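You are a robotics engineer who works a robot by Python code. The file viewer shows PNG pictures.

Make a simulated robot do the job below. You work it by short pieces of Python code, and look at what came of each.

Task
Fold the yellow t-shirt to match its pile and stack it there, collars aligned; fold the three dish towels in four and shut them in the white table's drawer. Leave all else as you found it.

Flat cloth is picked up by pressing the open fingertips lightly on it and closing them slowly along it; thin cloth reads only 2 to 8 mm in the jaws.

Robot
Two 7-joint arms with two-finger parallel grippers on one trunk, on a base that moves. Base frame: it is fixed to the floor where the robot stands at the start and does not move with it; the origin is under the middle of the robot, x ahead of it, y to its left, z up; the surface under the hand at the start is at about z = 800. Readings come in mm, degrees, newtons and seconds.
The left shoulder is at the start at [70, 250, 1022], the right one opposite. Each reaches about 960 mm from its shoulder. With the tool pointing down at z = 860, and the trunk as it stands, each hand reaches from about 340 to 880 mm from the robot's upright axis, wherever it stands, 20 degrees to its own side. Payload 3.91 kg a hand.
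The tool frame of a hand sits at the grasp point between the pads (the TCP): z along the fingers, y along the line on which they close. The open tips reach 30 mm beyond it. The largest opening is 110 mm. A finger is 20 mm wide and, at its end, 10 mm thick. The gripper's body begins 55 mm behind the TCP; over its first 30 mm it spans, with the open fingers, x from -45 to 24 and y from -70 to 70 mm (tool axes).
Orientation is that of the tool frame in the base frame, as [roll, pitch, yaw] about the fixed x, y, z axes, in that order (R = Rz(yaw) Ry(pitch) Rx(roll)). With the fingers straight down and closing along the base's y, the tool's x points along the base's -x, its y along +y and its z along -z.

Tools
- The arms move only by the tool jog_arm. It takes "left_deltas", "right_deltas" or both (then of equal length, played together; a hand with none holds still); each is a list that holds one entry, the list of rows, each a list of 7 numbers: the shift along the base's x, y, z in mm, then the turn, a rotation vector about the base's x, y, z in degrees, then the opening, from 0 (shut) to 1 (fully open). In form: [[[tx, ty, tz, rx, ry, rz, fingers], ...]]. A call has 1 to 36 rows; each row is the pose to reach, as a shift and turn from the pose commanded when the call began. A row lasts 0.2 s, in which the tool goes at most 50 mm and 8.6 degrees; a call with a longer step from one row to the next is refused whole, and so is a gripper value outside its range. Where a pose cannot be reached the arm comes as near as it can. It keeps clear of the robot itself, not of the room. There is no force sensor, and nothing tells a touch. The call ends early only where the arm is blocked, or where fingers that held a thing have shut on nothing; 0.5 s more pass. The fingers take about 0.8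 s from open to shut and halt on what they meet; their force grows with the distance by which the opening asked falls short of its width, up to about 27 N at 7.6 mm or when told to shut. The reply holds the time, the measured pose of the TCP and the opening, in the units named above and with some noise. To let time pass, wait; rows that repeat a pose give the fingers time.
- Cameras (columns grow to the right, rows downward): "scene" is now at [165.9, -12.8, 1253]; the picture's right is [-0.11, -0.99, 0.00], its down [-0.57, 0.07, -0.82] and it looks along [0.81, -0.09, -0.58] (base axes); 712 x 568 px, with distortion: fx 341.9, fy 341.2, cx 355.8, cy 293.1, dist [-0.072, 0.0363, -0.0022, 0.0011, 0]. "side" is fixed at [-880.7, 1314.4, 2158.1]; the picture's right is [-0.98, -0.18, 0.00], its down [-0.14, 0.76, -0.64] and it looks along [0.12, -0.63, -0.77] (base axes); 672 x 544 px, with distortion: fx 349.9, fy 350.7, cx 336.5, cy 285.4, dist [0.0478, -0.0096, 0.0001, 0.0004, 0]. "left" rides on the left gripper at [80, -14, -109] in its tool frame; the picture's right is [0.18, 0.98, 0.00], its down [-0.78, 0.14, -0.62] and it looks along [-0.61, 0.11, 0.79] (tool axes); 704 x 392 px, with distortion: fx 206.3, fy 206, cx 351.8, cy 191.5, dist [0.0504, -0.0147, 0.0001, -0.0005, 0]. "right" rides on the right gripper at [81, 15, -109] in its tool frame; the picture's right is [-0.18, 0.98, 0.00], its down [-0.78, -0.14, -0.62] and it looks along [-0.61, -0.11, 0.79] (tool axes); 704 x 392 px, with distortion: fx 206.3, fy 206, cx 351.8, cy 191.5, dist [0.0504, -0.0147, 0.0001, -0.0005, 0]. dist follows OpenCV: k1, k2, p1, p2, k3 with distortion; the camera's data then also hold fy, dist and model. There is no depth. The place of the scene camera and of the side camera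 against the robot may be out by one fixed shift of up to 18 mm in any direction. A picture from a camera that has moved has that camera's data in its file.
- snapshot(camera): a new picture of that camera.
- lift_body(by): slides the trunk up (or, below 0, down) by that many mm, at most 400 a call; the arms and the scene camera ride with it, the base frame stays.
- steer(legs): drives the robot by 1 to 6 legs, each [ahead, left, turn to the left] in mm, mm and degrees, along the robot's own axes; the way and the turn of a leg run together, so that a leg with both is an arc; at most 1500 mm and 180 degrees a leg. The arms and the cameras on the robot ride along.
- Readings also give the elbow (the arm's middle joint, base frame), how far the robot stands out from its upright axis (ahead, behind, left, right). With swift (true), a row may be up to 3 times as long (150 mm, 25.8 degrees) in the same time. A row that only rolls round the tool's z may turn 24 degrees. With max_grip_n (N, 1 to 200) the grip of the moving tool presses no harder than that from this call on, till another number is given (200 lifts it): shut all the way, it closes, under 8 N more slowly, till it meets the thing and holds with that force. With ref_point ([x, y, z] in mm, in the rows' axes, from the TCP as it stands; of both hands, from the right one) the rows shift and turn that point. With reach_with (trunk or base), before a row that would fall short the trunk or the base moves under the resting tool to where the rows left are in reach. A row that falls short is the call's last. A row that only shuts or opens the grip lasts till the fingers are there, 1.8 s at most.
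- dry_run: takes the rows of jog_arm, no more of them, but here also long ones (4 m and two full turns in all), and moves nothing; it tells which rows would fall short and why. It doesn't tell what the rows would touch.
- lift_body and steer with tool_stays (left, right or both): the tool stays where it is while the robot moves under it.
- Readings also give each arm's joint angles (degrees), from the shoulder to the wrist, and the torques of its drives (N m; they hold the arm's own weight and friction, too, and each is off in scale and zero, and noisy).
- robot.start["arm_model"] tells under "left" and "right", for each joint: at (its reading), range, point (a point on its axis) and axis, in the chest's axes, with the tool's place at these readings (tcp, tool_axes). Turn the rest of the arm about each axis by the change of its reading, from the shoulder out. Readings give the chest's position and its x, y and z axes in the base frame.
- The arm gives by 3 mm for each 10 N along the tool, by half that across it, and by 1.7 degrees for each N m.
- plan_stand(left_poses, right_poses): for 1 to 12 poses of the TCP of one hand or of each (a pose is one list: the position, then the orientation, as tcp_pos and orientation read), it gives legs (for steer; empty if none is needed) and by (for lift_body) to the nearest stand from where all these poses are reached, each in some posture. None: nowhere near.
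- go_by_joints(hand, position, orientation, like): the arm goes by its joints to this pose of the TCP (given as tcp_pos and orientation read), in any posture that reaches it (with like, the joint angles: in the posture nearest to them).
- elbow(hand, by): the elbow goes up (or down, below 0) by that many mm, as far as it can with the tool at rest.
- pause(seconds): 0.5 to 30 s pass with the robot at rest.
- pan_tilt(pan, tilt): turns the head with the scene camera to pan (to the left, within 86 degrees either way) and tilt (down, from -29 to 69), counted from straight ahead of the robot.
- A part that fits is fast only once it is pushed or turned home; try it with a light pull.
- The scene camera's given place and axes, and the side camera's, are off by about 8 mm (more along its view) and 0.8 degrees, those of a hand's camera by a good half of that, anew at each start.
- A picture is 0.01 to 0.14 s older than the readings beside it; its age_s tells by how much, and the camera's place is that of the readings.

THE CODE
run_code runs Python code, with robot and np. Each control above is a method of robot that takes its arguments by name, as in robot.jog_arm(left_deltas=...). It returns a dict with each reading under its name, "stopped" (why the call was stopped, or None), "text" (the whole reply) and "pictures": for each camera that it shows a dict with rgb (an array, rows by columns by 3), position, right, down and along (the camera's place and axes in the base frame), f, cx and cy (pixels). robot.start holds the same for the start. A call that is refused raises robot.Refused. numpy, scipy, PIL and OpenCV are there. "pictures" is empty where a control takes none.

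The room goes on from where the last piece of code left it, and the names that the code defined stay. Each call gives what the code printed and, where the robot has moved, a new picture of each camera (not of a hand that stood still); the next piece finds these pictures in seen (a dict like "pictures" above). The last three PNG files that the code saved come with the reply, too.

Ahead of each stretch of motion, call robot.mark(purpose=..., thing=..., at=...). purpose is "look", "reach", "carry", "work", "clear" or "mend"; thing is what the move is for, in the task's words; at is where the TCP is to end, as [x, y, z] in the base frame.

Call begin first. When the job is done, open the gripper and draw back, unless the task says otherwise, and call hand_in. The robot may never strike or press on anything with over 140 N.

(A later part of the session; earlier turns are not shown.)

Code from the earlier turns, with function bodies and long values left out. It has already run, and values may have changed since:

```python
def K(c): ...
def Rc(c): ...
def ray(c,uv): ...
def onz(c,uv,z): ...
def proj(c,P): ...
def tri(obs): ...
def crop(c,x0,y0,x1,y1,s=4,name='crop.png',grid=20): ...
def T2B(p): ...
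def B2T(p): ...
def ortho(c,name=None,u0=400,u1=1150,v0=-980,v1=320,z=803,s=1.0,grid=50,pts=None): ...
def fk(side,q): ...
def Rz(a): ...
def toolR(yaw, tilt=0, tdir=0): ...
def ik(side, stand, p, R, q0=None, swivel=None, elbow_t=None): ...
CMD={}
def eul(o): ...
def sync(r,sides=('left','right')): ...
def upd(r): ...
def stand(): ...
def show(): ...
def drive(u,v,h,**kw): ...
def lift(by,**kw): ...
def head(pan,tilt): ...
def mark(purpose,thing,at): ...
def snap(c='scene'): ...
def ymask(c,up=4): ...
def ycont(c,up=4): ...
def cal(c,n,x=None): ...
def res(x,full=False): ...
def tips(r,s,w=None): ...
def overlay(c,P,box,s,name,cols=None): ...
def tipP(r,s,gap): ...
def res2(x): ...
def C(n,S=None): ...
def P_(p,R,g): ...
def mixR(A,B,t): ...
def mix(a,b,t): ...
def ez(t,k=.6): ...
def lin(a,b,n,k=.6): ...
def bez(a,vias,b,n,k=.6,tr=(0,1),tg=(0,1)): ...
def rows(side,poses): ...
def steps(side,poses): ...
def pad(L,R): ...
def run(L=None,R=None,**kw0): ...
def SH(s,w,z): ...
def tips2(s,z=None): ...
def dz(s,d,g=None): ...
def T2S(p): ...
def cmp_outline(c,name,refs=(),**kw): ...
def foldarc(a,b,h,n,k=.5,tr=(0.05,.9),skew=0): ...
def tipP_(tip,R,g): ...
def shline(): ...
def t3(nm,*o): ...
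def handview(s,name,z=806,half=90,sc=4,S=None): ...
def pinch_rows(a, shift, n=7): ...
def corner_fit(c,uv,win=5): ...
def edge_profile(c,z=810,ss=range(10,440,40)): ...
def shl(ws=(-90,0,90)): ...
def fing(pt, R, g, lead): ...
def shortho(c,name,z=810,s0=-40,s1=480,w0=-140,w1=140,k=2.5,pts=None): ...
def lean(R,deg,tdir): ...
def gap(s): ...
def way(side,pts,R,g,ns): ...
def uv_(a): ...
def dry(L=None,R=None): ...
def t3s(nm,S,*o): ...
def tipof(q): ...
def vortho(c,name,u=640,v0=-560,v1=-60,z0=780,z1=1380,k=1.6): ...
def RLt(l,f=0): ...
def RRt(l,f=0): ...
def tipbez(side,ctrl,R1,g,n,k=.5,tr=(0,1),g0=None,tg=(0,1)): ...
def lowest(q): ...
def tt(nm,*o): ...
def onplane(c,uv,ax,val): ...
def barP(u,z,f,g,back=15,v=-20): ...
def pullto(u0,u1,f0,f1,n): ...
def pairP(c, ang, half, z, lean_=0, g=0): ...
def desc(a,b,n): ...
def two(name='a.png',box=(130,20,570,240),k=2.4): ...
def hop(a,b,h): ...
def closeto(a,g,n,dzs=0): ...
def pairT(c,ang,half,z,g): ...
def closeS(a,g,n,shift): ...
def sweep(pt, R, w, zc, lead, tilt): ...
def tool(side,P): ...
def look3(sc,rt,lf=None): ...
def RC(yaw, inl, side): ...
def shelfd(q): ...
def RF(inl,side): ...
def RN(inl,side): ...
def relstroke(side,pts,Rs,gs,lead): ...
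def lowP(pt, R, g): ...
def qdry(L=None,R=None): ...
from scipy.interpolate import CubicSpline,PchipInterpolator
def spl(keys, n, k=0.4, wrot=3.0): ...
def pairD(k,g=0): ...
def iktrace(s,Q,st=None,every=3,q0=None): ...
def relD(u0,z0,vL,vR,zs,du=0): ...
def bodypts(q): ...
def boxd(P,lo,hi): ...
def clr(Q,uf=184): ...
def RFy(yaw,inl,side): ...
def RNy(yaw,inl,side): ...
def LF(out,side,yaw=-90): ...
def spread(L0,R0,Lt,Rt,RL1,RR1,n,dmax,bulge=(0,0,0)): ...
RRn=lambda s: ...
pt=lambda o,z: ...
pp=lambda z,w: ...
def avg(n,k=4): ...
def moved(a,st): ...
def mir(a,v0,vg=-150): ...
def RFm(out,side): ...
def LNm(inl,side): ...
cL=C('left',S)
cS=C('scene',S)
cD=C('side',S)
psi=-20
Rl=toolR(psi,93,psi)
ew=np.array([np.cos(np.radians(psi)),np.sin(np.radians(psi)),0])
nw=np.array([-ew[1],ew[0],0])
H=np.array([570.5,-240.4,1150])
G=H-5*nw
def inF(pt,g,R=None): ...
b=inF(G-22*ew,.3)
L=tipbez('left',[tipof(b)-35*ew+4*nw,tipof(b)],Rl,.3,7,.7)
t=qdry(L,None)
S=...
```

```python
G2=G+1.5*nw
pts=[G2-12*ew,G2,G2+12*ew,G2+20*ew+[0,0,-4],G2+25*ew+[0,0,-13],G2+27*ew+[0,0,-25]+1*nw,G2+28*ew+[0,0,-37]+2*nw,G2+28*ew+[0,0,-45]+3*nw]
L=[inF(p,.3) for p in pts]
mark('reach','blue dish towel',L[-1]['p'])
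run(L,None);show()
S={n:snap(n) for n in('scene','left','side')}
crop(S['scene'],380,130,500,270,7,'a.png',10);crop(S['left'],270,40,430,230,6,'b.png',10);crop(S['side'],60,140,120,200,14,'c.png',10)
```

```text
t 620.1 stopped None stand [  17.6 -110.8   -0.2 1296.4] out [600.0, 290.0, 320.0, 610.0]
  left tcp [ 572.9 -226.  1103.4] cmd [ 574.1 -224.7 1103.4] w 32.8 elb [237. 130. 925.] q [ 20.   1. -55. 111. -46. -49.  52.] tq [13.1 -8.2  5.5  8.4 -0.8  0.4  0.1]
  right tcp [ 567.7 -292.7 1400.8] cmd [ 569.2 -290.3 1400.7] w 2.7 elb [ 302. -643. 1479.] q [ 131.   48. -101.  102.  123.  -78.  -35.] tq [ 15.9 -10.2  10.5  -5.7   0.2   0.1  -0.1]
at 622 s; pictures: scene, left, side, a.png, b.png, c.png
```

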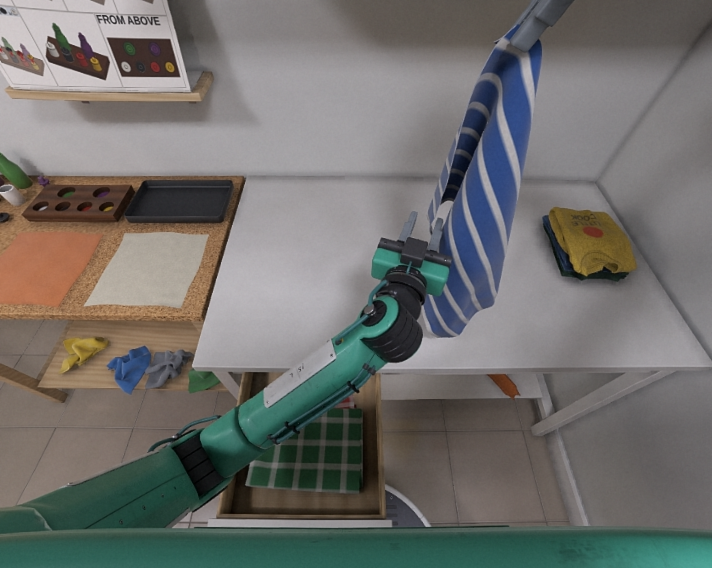

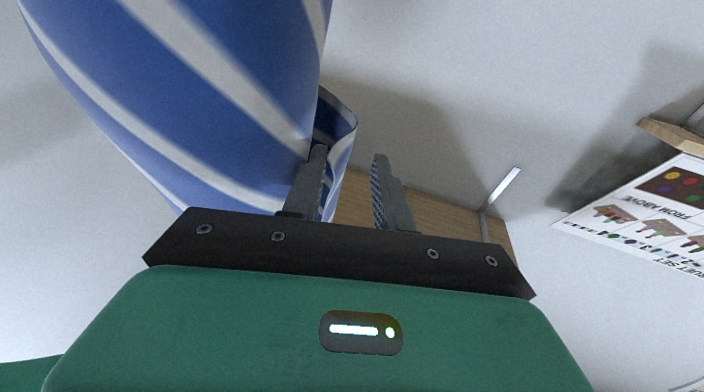

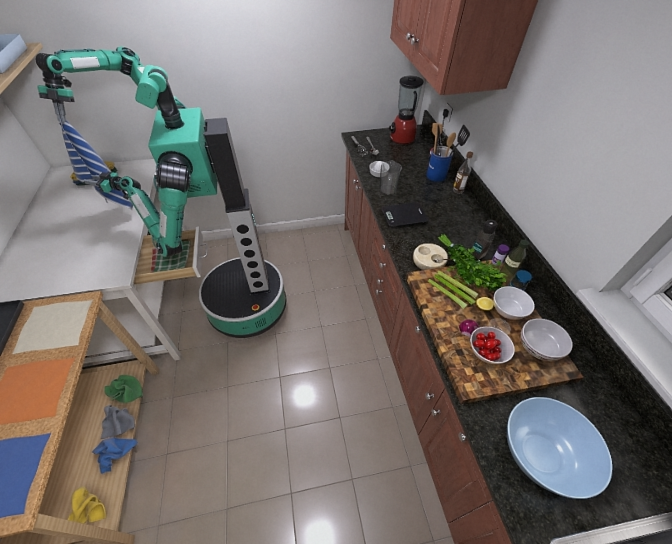

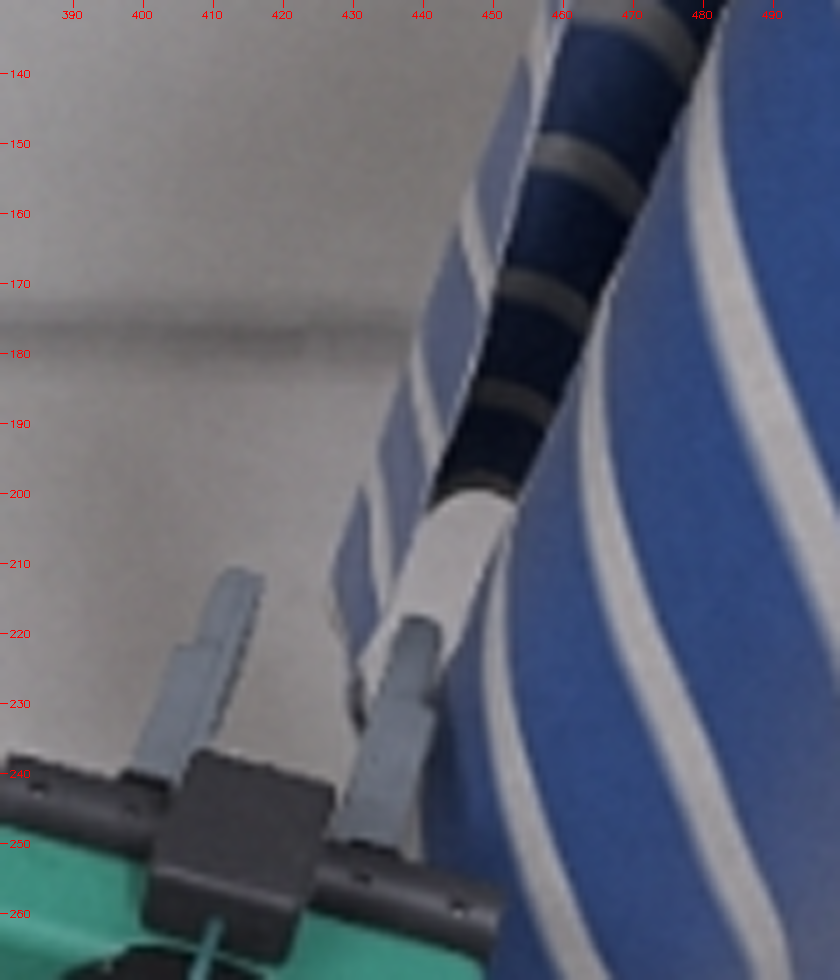

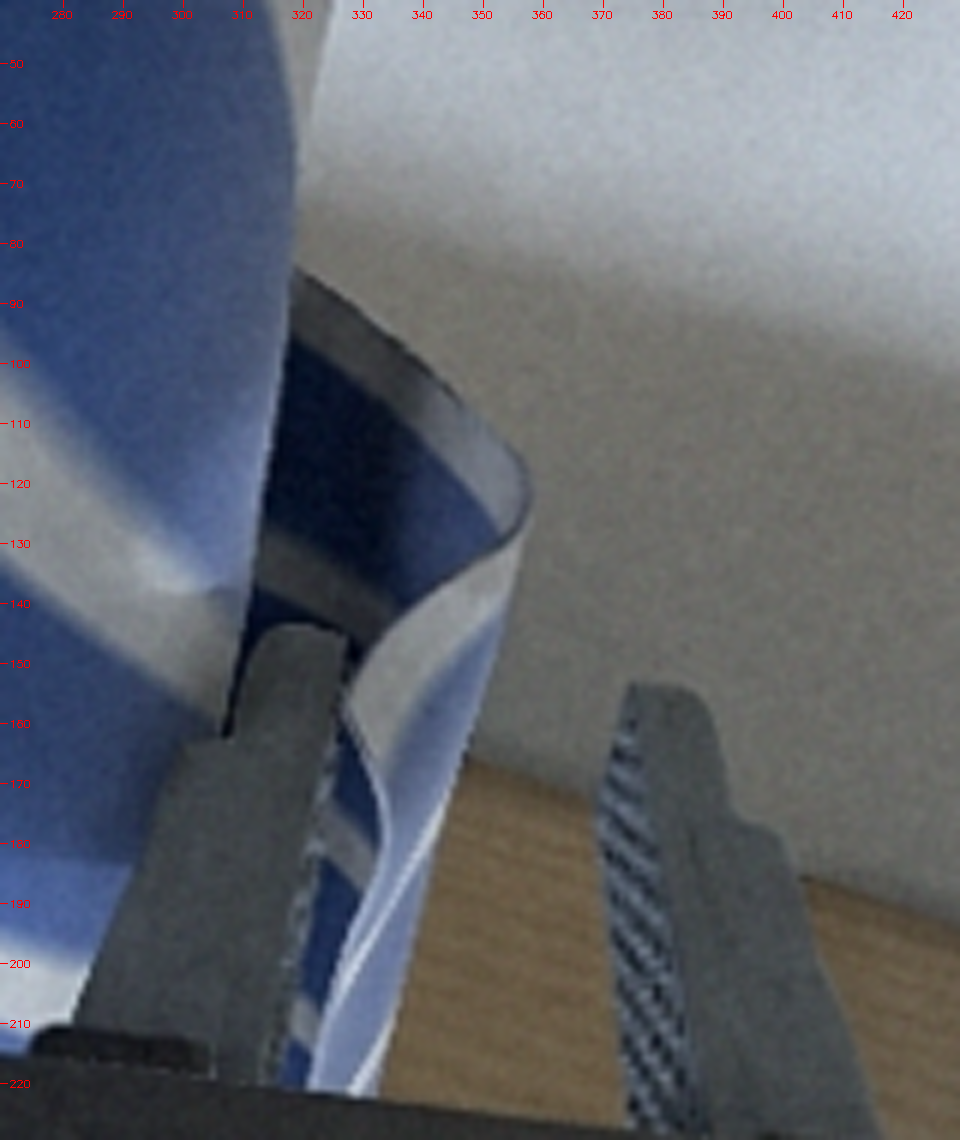

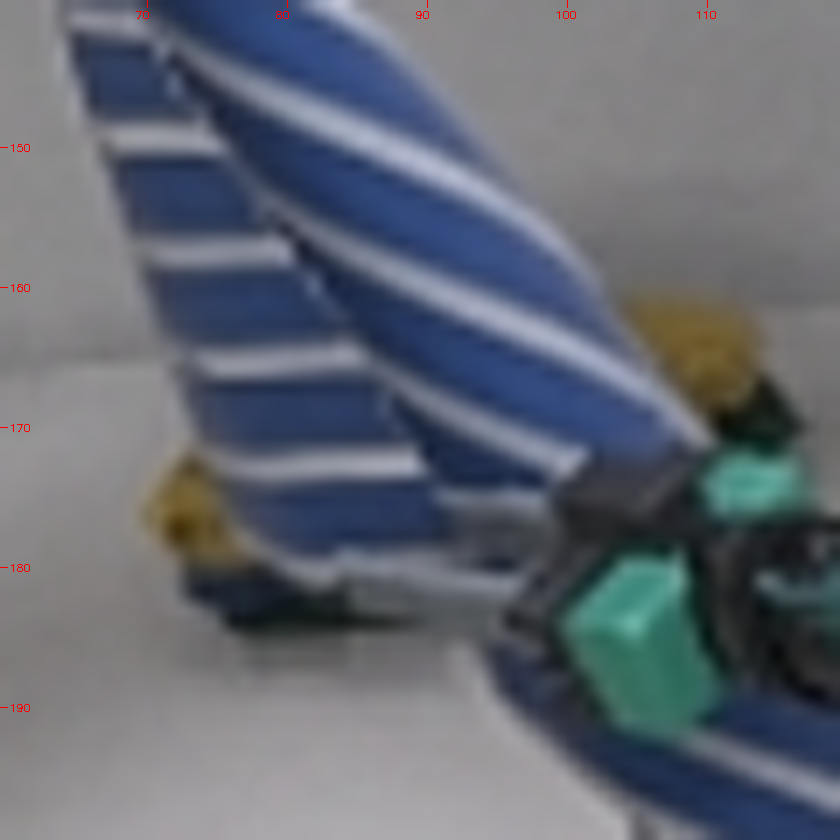

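```python
P=t3s('corner',S,('scene',(431,234)),('left',(327,157)));print(tool('left',P))
p0=pts[-1]
L=[inF(p0+nw*s,g) for s,g in[(1,.23),(2,.16),(3,.09),(4,.04),(4,0),(4,0)]]
mark('reach','blue dish towel',L[-1]['p'])
run(L,None);show()
S={n:snap(n) for n in('scene','left','side')}
crop(S['scene'],380,130,500,270,7,'a.png',10);crop(S['left'],270,40,430,230,6,'b.png',10)
print(np.linalg.norm(tipof(CMD['left'])-tipof(CMD['right'])))
```

```text
corner [ 575.8 -243.5 1090. ] [0.1 0.4]
[ 13.8 -15.5   8. ]
t 622.8 stopped None stand [  17.6 -110.8   -0.2 1296.4] out [600.0, 290.0, 320.0, 610.0]
  left tcp [ 568.7 -237.5 1103.6] cmd [ 569.9 -236.4 1103.4] w 2.0 elb [236. 120. 925.] q [ 20.  -0. -55. 110. -46. -50.  51.] tq [12.8 -8.6  5.4  8.  -0.8  0.4  0.1]
  right tcp [ 567.7 -292.7 1400.8] cmd [ 569.2 -290.3 1400.7] w 2.7 elb [ 302. -643. 1479.] q [ 131.   48. -101.  102.  123.  -78.  -35.] tq [ 15.8 -11.   11.4  -5.3   0.1   0.1  -0.2]
271.4091649774466
at 623 s; pictures: scene, left, side, a.png, b.png
```

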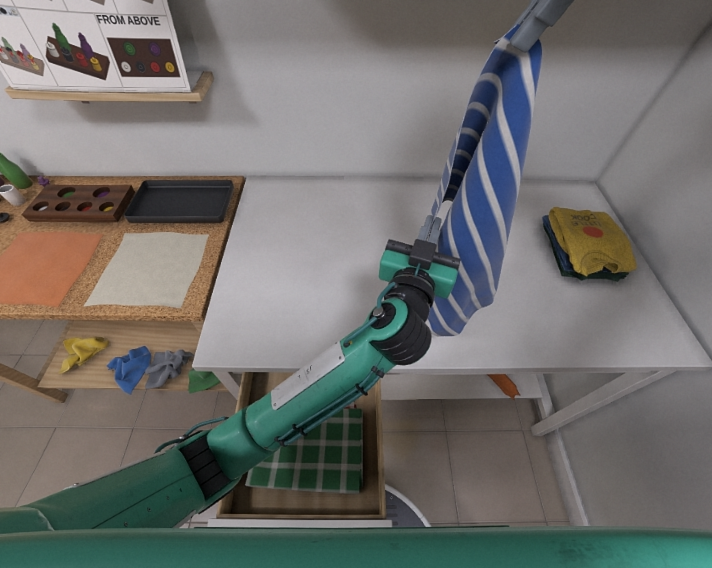

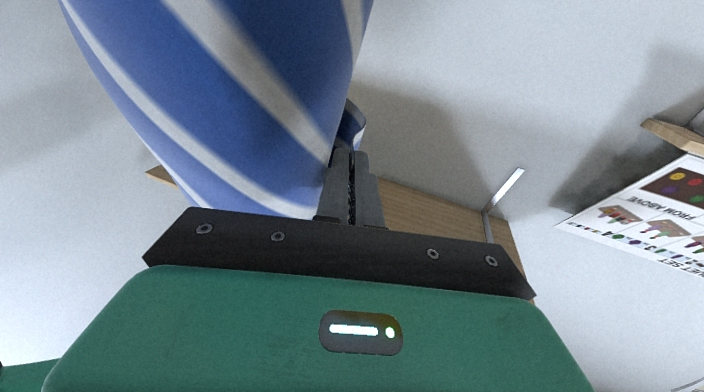

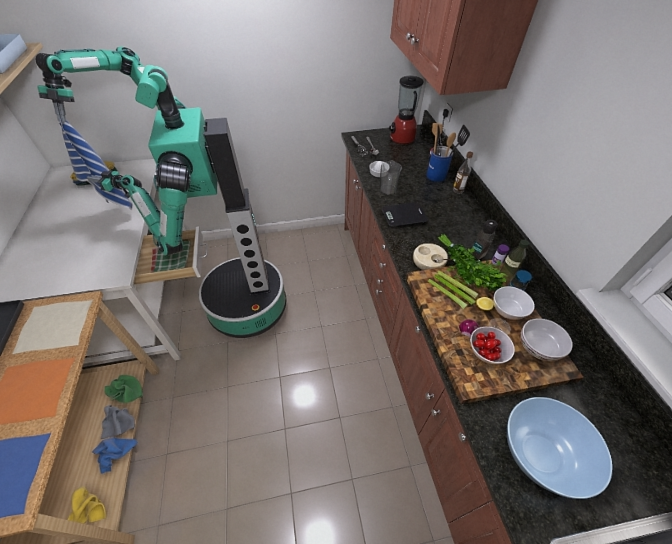

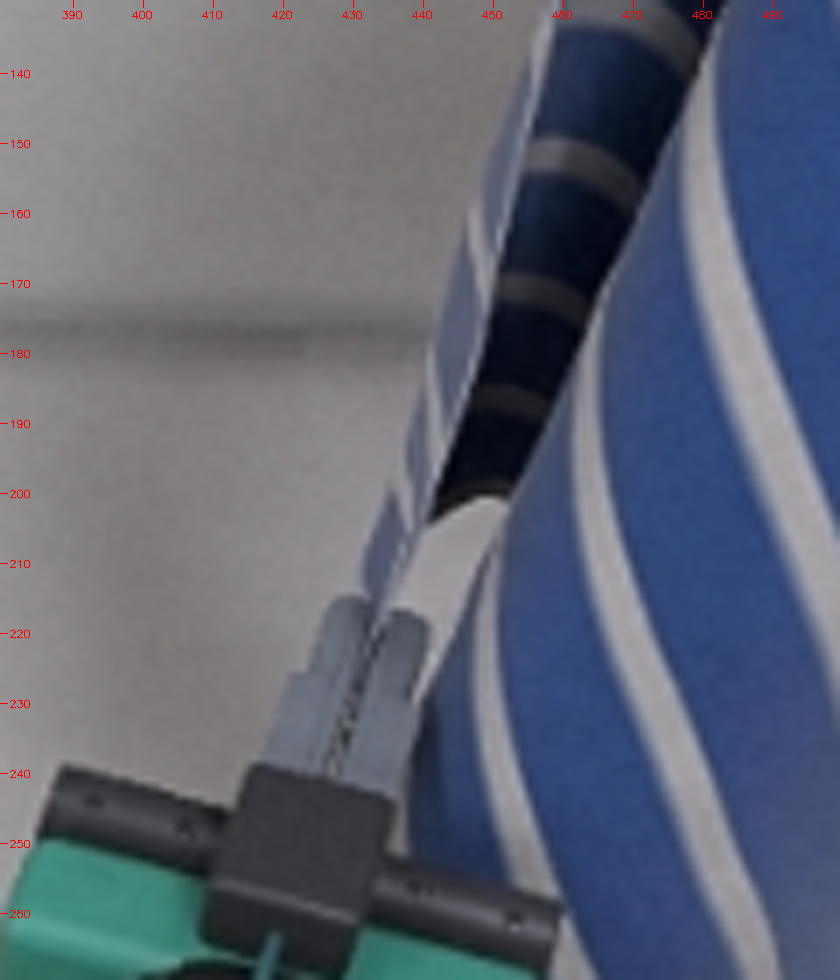

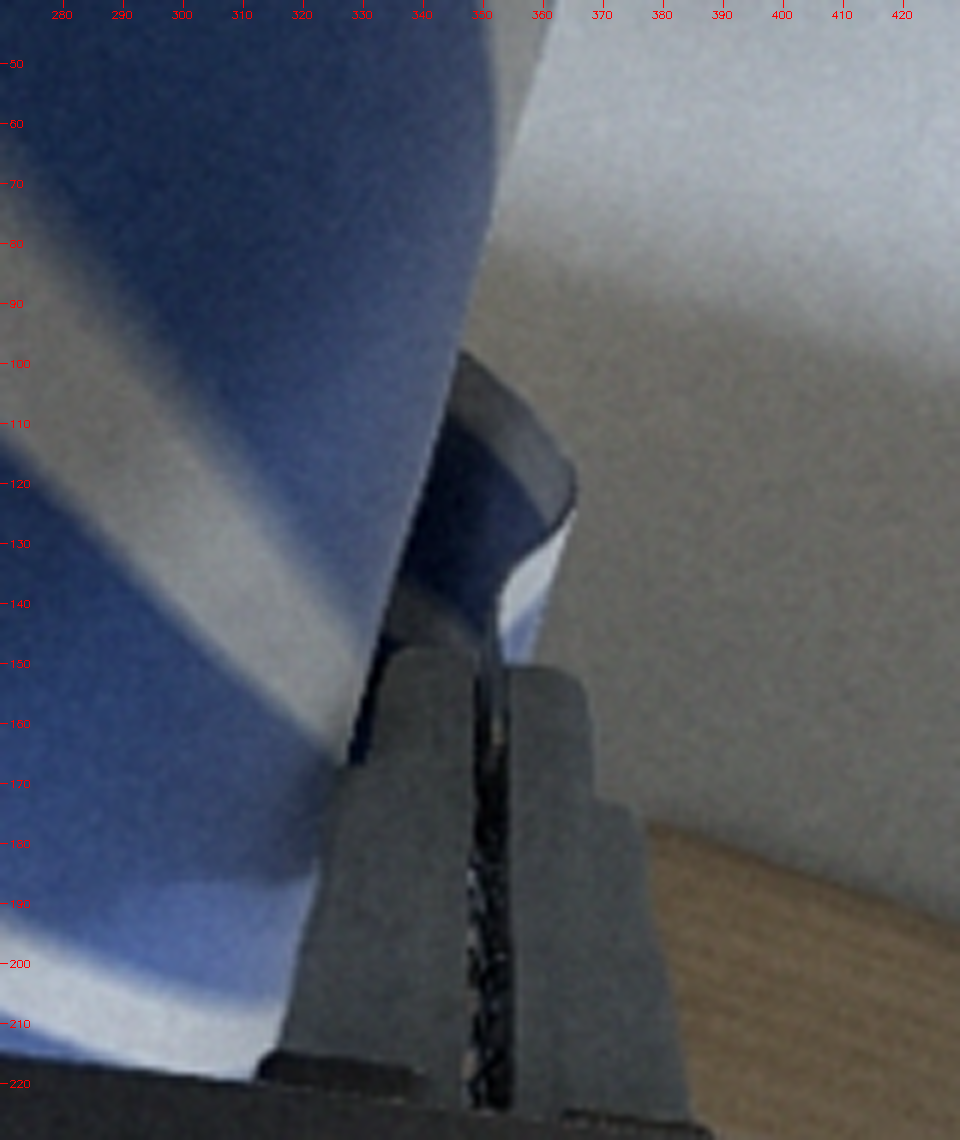

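```python
R,L=spread(CMD['right'],CMD['left'],(692,-14,1300),(423,-14,1308),RFm(18,54),LNm(0,-15),24,12,(22,-60,0))
iktrace('left',L,None,4);iktrace('right',R,None,4)
print(min(shelfd(q) for q in R))
t=qdry(L,R);print(t)
```

```text
left 0 [ 19.  -0. -55. 111. -44. -51.  50.] 0.0 tip [ 593. -245. 1104.] elb [237. 121. 924.] wr [ 386. -170. 1099.]
left 4 [ 18.  -2. -55. 119. -33. -66.  42.] 0.0 tip [ 558. -235. 1103.] elb [228. 108. 922.] wr [ 354. -162. 1142.]
left 8 [ 18.  -9. -52. 128. -22. -90.  33.] 0.0 tip [ 512. -214. 1121.] elb [228.  60. 929.] wr [ 329. -143. 1221.]
left 12 [  18.  -23.  -41.  134.  -20. -115.   20.] 20.5 tip [ 468. -170. 1164.] elb [217. -30. 956.] wr [ 329. -104. 1322.]
left 16 [  13.  -23.  -33.  140.  -15. -115.   19.] 142.5 tip [ 436. -106. 1223.] elb [191. -28. 947.] wr [ 356.  -45. 1418.]
left 20 [  13.  -23.  -25.  141.   -9. -115.   19.] 246.3 tip [ 423.  -44. 1280.] elb [194. -25. 946.] wr [ 397.   14. 1490.]
left 23 [  16.  -23.  -19.  140.   -4. -115.   21.] 294.6 tip [ 423.  -14. 1308.] elb [213. -24. 952.] wr [ 423.   43. 1521.]
right 0 [ 130.   47. -101.  101.  123.  -78.  -35.] 0.0 tip [ 579. -278. 1372.] elb [ 311. -642. 1478.] wr [ 532. -360. 1571.]
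right 4 [ 127.   47. -101.   99.  123.  -73.  -36.] 0.0 tip [ 603. -267. 1362.] elb [ 322. -639. 1468.] wr [ 554. -363. 1554.]
right 8 [ 122.   45. -100.   97.  123.  -66.  -36.] 0.0 tip [ 634. -242. 1349.] elb [ 342. -630. 1454.] wr [ 581. -357. 1528.]
right 12 [ 118.   41. -100.   95.  123.  -57.  -34.] 0.0 tip [ 662. -191. 1333.] elb [ 369. -609. 1442.] wr [ 604. -327. 1496.]
right 16 [ 114.   34. -100.   93.  121.  -46.  -30.] 0.0 tip [ 679. -119. 1318.] elb [ 402. -572. 1435.] wr [ 617. -271. 1464.]
right 20 [ 112.   27. -100.   91.  118.  -37.  -24.] 0.0 tip [ 688.  -48. 1306.] elb [ 429. -529. 1430.] wr [ 622. -213. 1436.]
right 23 [ 111.   24. -101.   89.  117.  -32.  -22.] 0.0 tip [ 692.  -14. 1300.] elb [ 440. -505. 1428.] wr [ 624. -183. 1423.]
93.23882018701333
every row is in reach
at 623 s; pictures: scene, side
```

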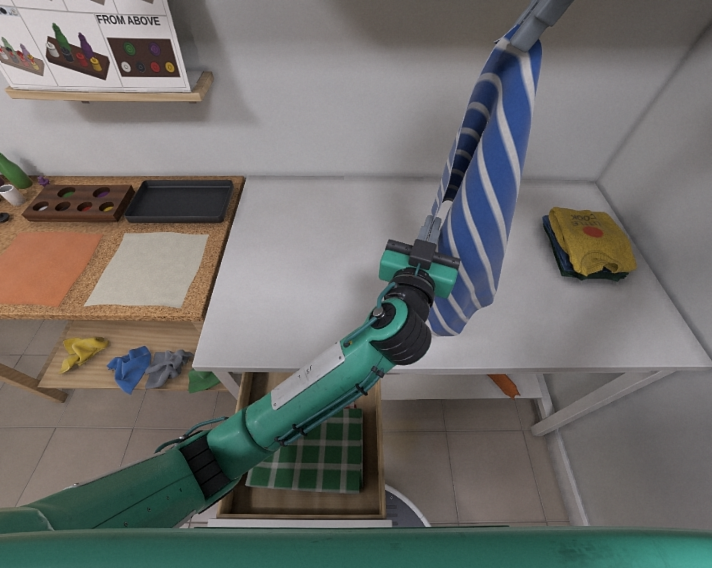

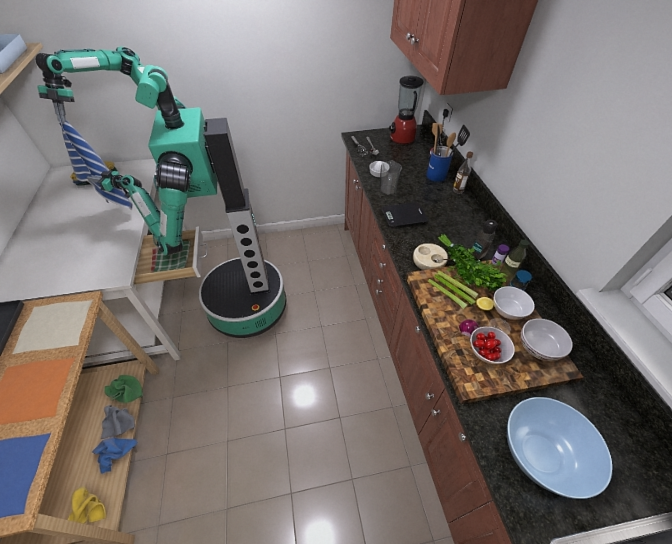

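```python
R,L=spread(CMD['right'],CMD['left'],(692,-14,1300),(423,-14,1308),RFm(18,54),LNm(0,-15),28,14,(22,-60,0))
t=qdry(L,R);print(t)
if 'every row' in t:
    mark('work','blue dish towel',R[-1]['p'])
    run(L,R);show()
    S={n:snap(n) for n in('scene','left','right','side')}
    crop(S['side'],0,130,200,300,5,'a.png',10)
```

```text
every row is in reach
t 632.6 stopped None stand [  17.6 -110.8   -0.2 1296.9] out [700.0, 290.0, 580.0, 470.0]
  left tcp [ 421.7   -7.4 1337.7] cmd [ 423.    -6.2 1337. ] w 2.0 elb [ 380.  392. 1408.] q [110.  42. -73. 122. 120. -92.  87.] tq [17.9 -2.6 10.4 -4.6 -0.2  0.1  0.1]
  right tcp [ 680.3  -39.1 1318. ] cmd [ 682.7  -37.1 1316.8] w 2.7 elb [ 433. -508. 1431.] q [ 112.   24. -101.   90.  116.  -32.  -21.] tq [22.2 -1.5 12.4 -4.3  0.2  0.5 -0.1]
at 634 s; pictures: scene, right, left, side, a.png
```

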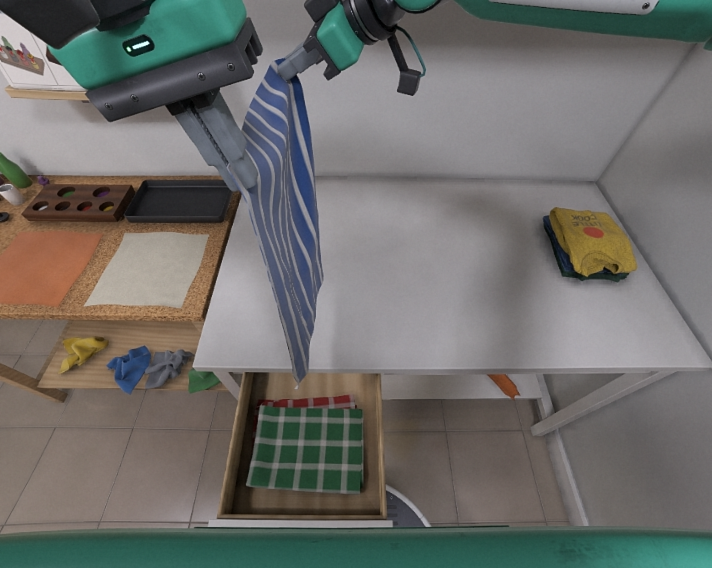

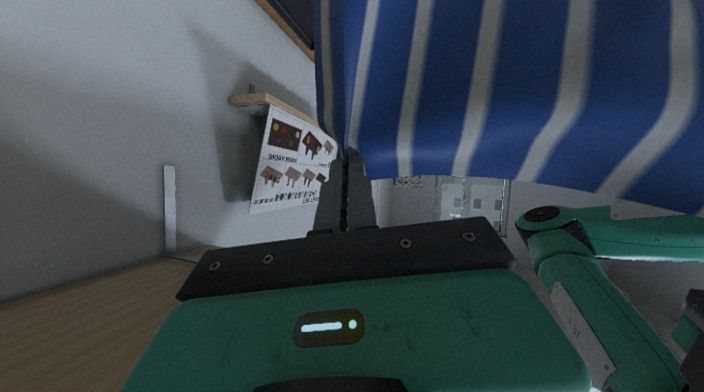

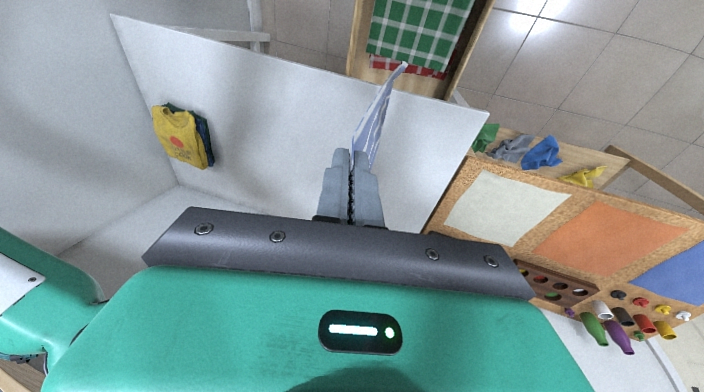

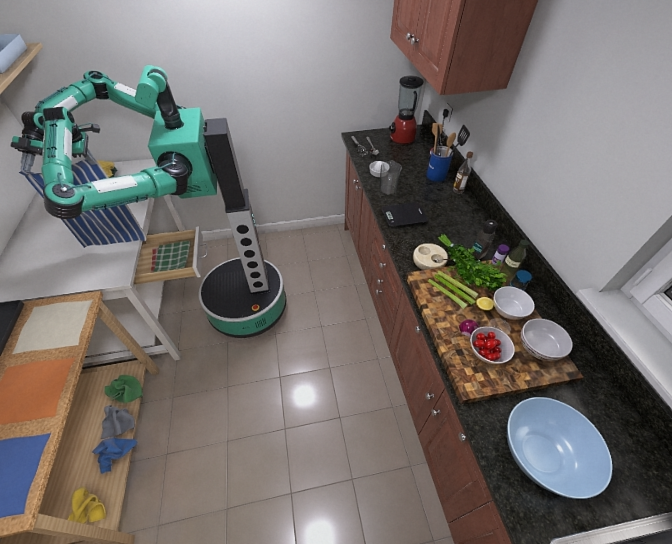

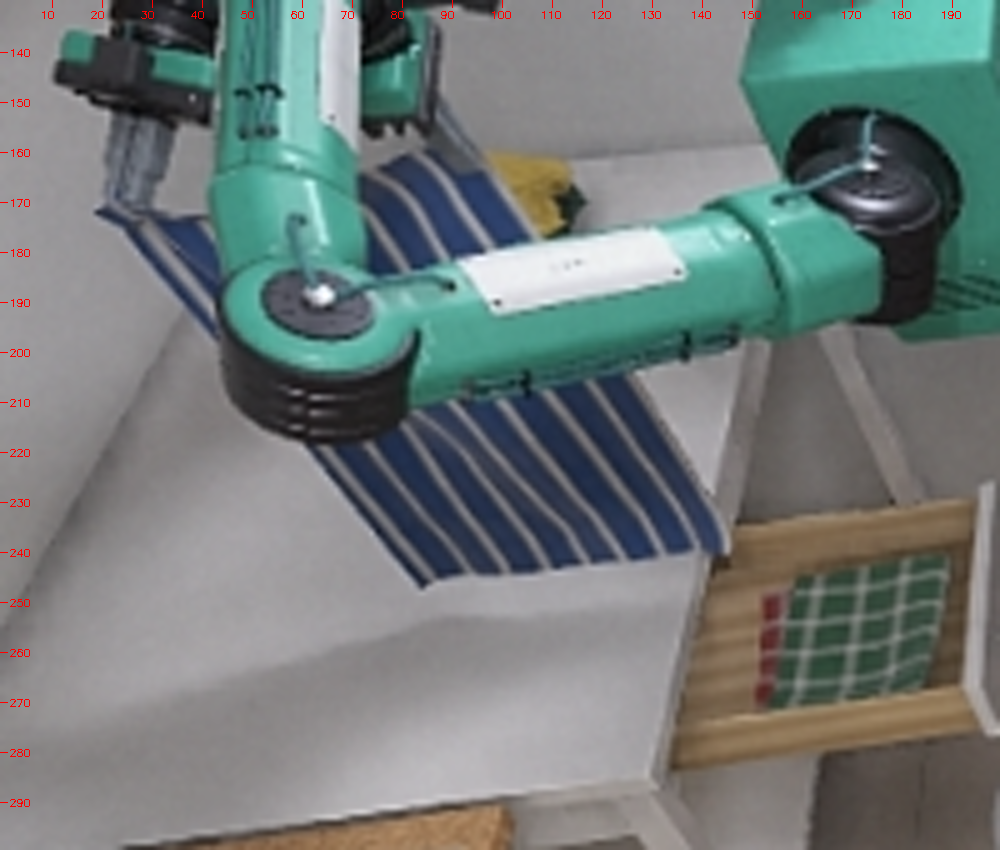

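```python
S={n:snap(n) for n in('scene','left','right','side')}
crop(S['scene'],220,40,360,400,3,'a.png',10);crop(S['left'],330,40,430,180,7,'b.png',10);crop(S['side'],70,210,160,260,10,'c.png',10)
t3s('nb',S,('scene',(297,388)),('left',(405,63)),('side',(145,241)))
t3s('fb',S,('scene',(323,280)),('side',(85,247)))
```

```text
nb [392.3  -4.3 863.1] [1.3 1.6 0.4]
fb [689.5 -38.2 835.9] [5.4 3.2]
at 634 s; pictures: a.png, b.png, c.png
```

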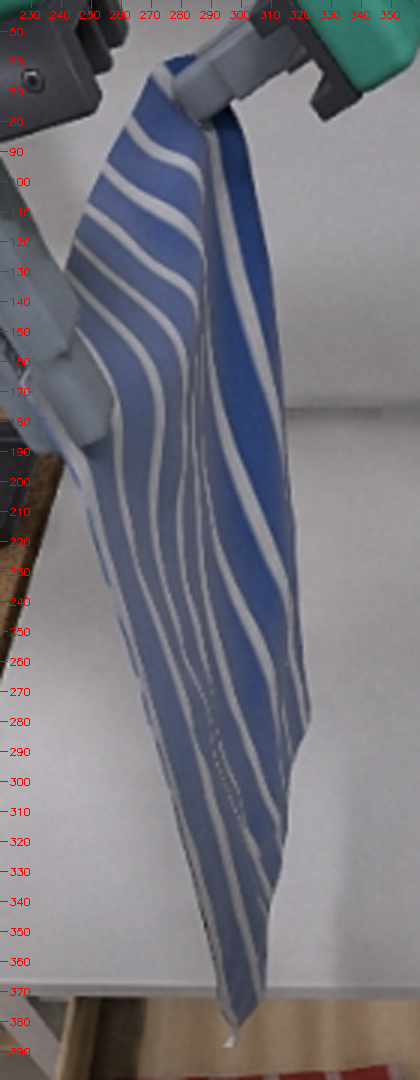

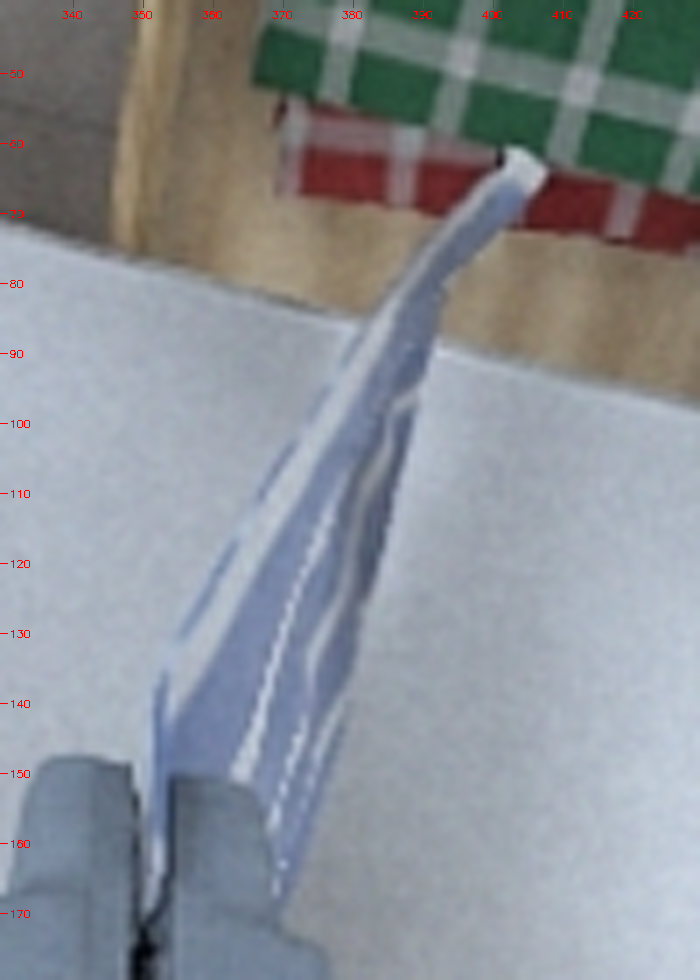

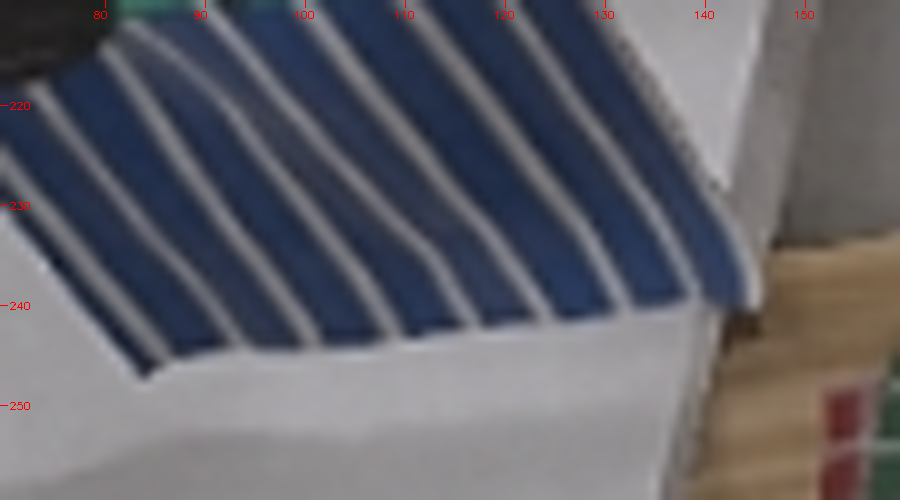

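```python
def pairB(k):
    v,z,dzf,out,side,sl,uN,uF=k
    return tipP_((uN,v,z),LNm(0,sl),0),tipP_((uF,v,z+dzf),RFm(out,side),0)
def splB(keys,n,k=.4):
    K_=np.array(keys,float);d_=np.r_[0,np.cumsum(np.hypot(np.linalg.norm(np.diff(K_[:,:2],axis=0),axis=1),2*np.diff(K_[:,4])))]
    cs=PchipInterpolator(d_/d_[-1],K_);return [cs(ez((i+1)/n,k)) for i in range(n)]
keys=[(-14,1308,-8,18,54,-15,423,692),(-19,1270,6,18,54,-15,425,694),(-45,1248,7,17,54,-15,425,694),(-72,1227,7,16,53,-14,425,694),(-168,1122,7,12,50,-12,425,694),(-272,1012,7,8,46,-10,425,694)]
ks=splB(keys,26)
L=[pairB(k)[0] for k in ks];R=[pairB(k)[1] for k in ks]
print(min(shelfd(q) for q in R))
t=qdry(L,R);print(t)
if 'every row' in t:
    mark('work','blue dish towel',R[-1]['p'])
    run(L,R);show()
    S={n:snap(n) for n in('scene','left','right','side')}
    crop(S['side'],40,170,200,290,6,'a.png',10);crop(S['scene'],280,220,520,420,4,'b.png',10)
```

```text
122.30727973597627
every row is in reach
t 640.3 stopped None stand [  17.6 -110.8   -0.2 1296.5] out [720.0, 290.0, 310.0, 610.0]
  left tcp [ 423.5 -269.4 1042. ] cmd [ 425.  -266.8 1041.5] w 2.0 elb [ 490.  124. 1288.] q [ 89.   1. -99. 104.  84. -72. 104.] tq [22.  -0.3 12.8  0.5 -0.2  0.1  0.1]
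  right tcp [ 687.7 -295.1 1040.3] cmd [ 689.8 -293.4 1039.6] w 2.7 elb [ 366. -644. 1259.] q [ 83.  48. -98.  87. 126. -45. -68.] tq [20.7 -0.3 12.2  1.9  0.7  0.1 -0. ]
at 640 s; pictures: scene, right, left, side, a.png, b.png
```

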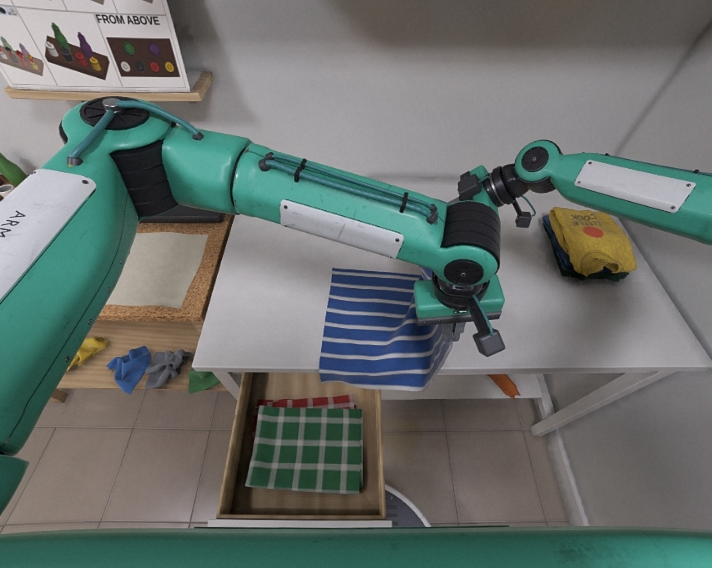

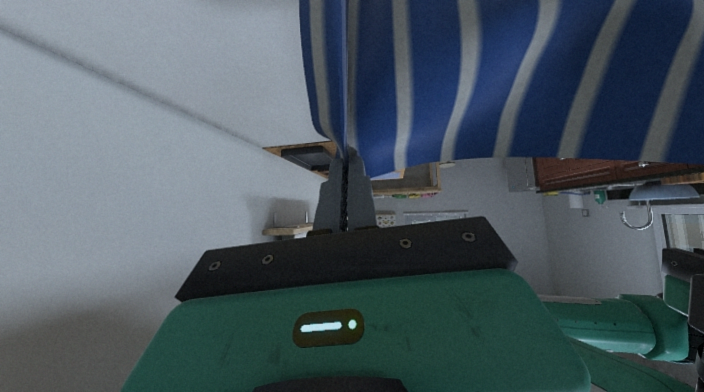

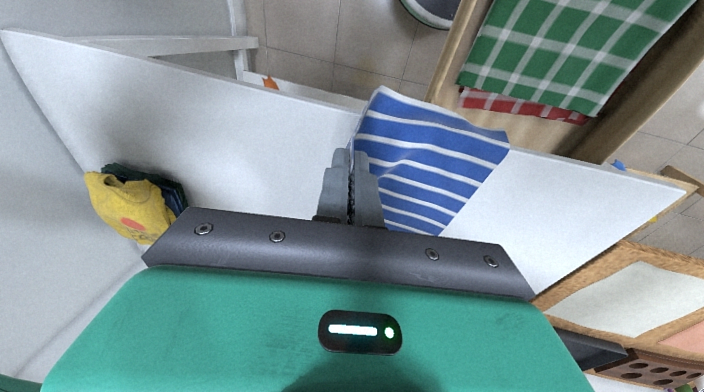

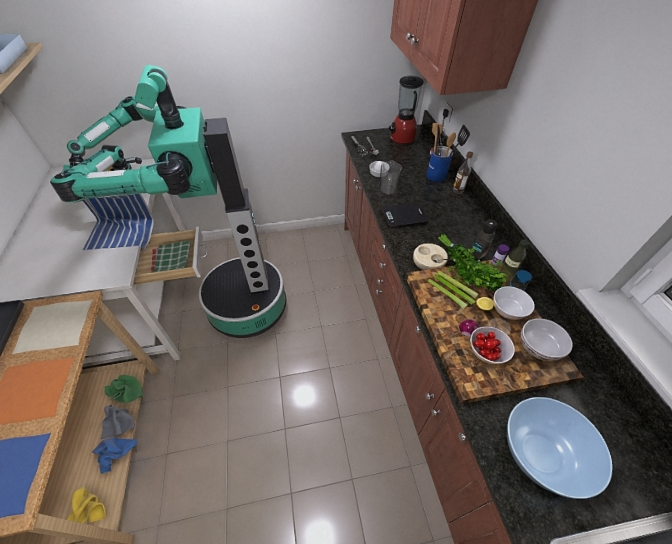

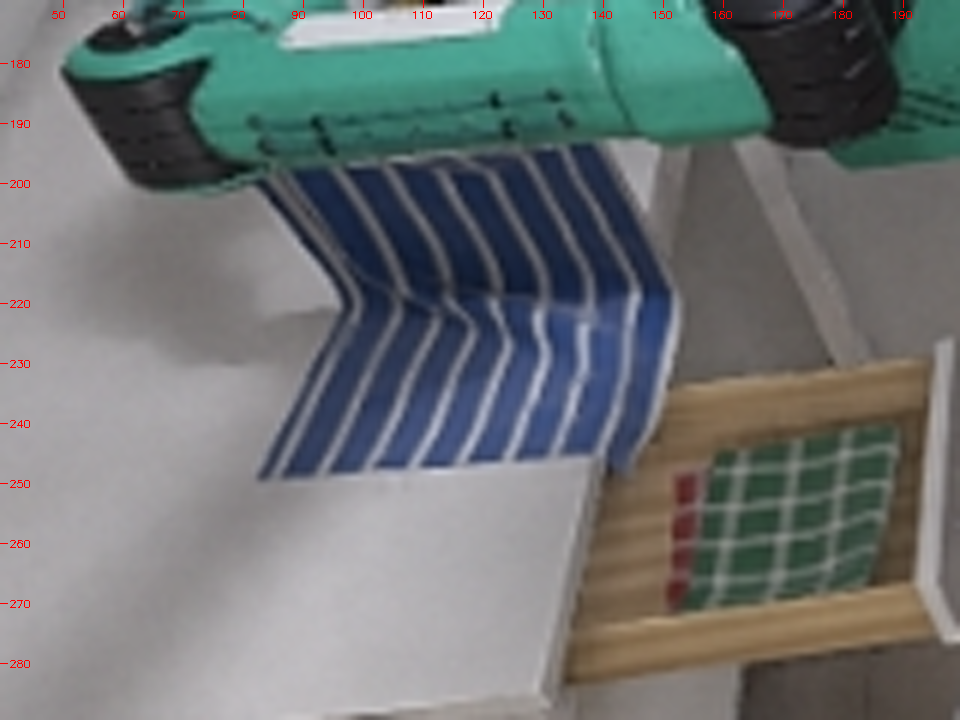

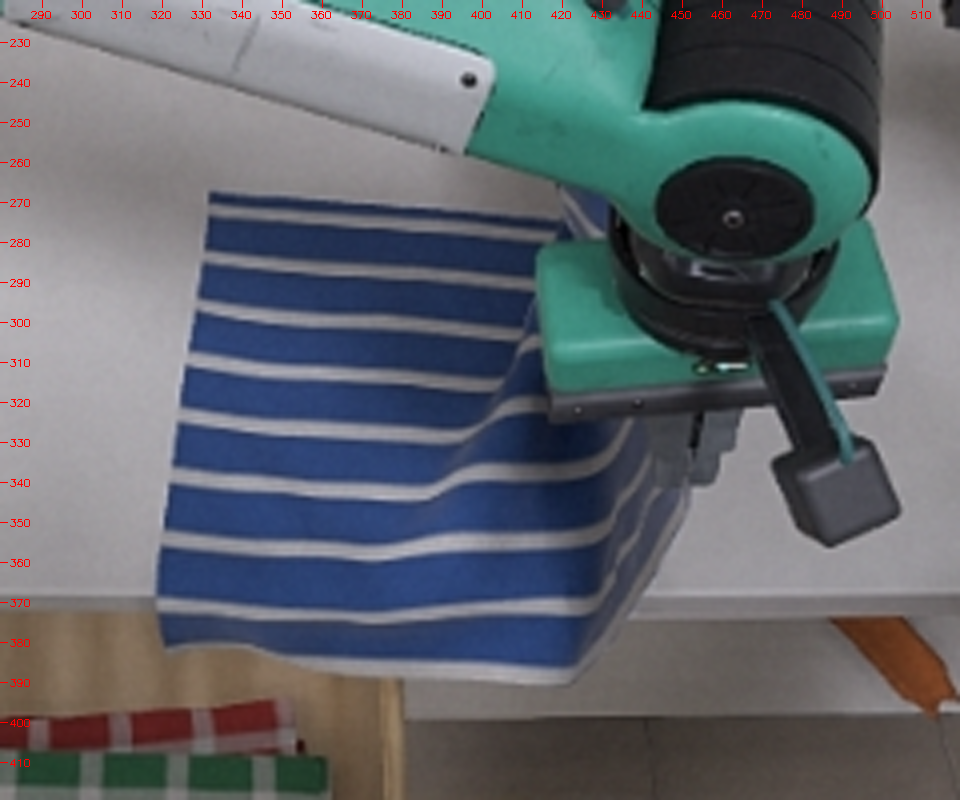

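```python
c=C('scene',S)
for nm,uv in[('farL',(332,267.5)),('st1',(331.7,272)),('st2',(330.5,284)),('st8',(319,370.5)),('far bend',(420,273)),('st1 bend',(420,278.5))]: print(nm,onplane(c,uv,2,805).round(0))
t3s('near bend',S,('scene',(423,390)),('left',(381,86)),('side',(153,219)))
t3s('near L',S,('scene',(321,381)),('left',(507,133)),('side',(144,248)))
t3s('st8 L',S,('scene',(319,370.5)),('left',(509,146)))
ortho(c,'a.png',380,780,-340,20,805,2.5,50)
crop(S['left'],330,70,530,240,5,'b.png',10)
```

```text
farL [737. -60. 805.]
st1 [722. -59. 805.]
st2 [683. -57. 805.]
st8 [451. -39. 805.]
far bend [ 718. -289.  805.]
st1 bend [ 700. -287.  805.]
near bend [ 406.4 -262.3  802.8] [1.7 1.9 0.2]
near L [437.2 -43.9 780. ] [1.  1.3 0.2]
st8 L [453.9 -38.  794. ] [0.7 1. ]
at 640 s; pictures: a.png, b.png
```

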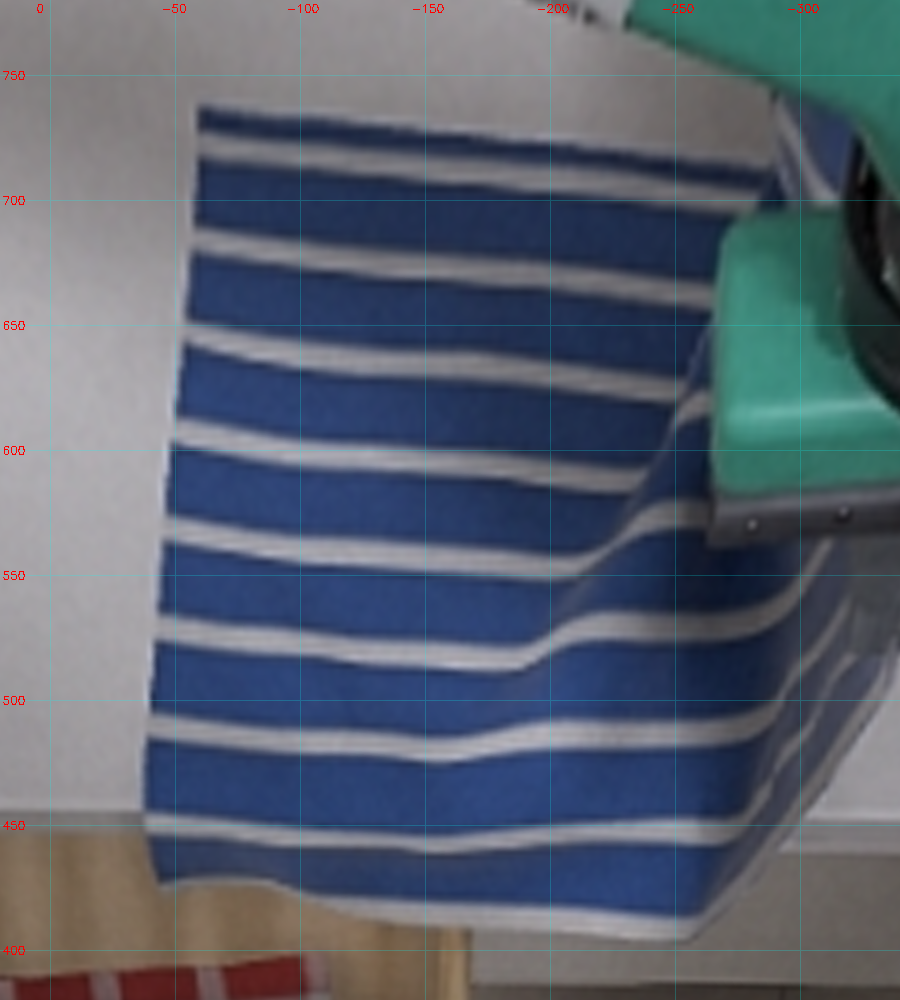

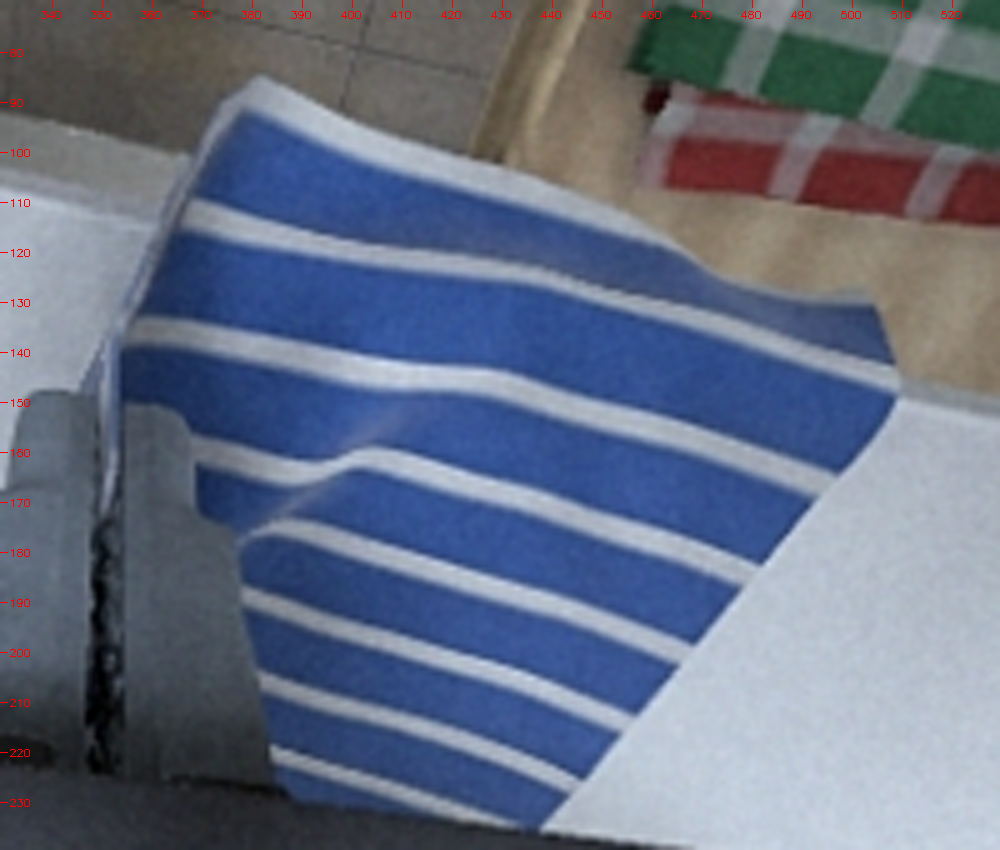

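```python
def pairB(k):
    v,z,dzf,out,side,sl,uN,uF,dv=k
    return tipP_((uN,v+dv/2,z),LNm(0,sl),0),tipP_((uF,v-dv/2,z+dzf),RFm(out,side),0)
keys=[(-272,1012,7,8,46,-10,425,694,0),(-281,999,7,7,44,-10,416,685,14),(-255,1001,7,6,40,-8,413,682,16),(-200,990,7,5,33,-4,415,684,16),(-135,938,6,3,22,2,419,688,16),(-90,878,4,1,11,6,422,691,16),(-73,835,0,0,3,8,423,692,16)]
ks=splB(keys,24)
L=[pairB(k)[0] for k in ks];R=[pairB(k)[1] for k in ks]
t=qdry(L,R);print(t)
if 'every row' in t:
    mark('work','blue dish towel',R[-1]['p'])
    run(L,R);show()
    S={n:snap(n) for n in('scene','left','right','side')}
    crop(S['scene'],280,220,480,420,5,'a.png',10);crop(S['right'],220,20,520,230,4,'b.png',20);crop(S['left'],180,40,480,240,4,'c.png',20)
```

```text
every row is in reach
t 645.7 stopped None stand [  17.6 -110.8   -0.2 1296.2] out [730.0, 290.0, 420.0, 320.0]
  left tcp [421.5 -70.7 865.2] cmd [423.  -69.2 864.7] w 2.0 elb [ 472.  228. 1224.] q [  81.   16. -120.  111.   70.  -72.  102.] tq [20.9 -0.3 10.6  2.5 -0.1 -0.3  0.1]
  right tcp [689.6 -83.1 866.9] cmd [692.  -82.6 865. ] w 2.7 elb [ 483. -348. 1238.] q [  83.    0. -121.   57.  103.  -58.  -36.] tq [24.3 -2.3  8.4 -1.8  0.1 -0.2 -0.2]
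at 646 s; pictures: scene, right, left, side, a.png, b.png, c.png
```

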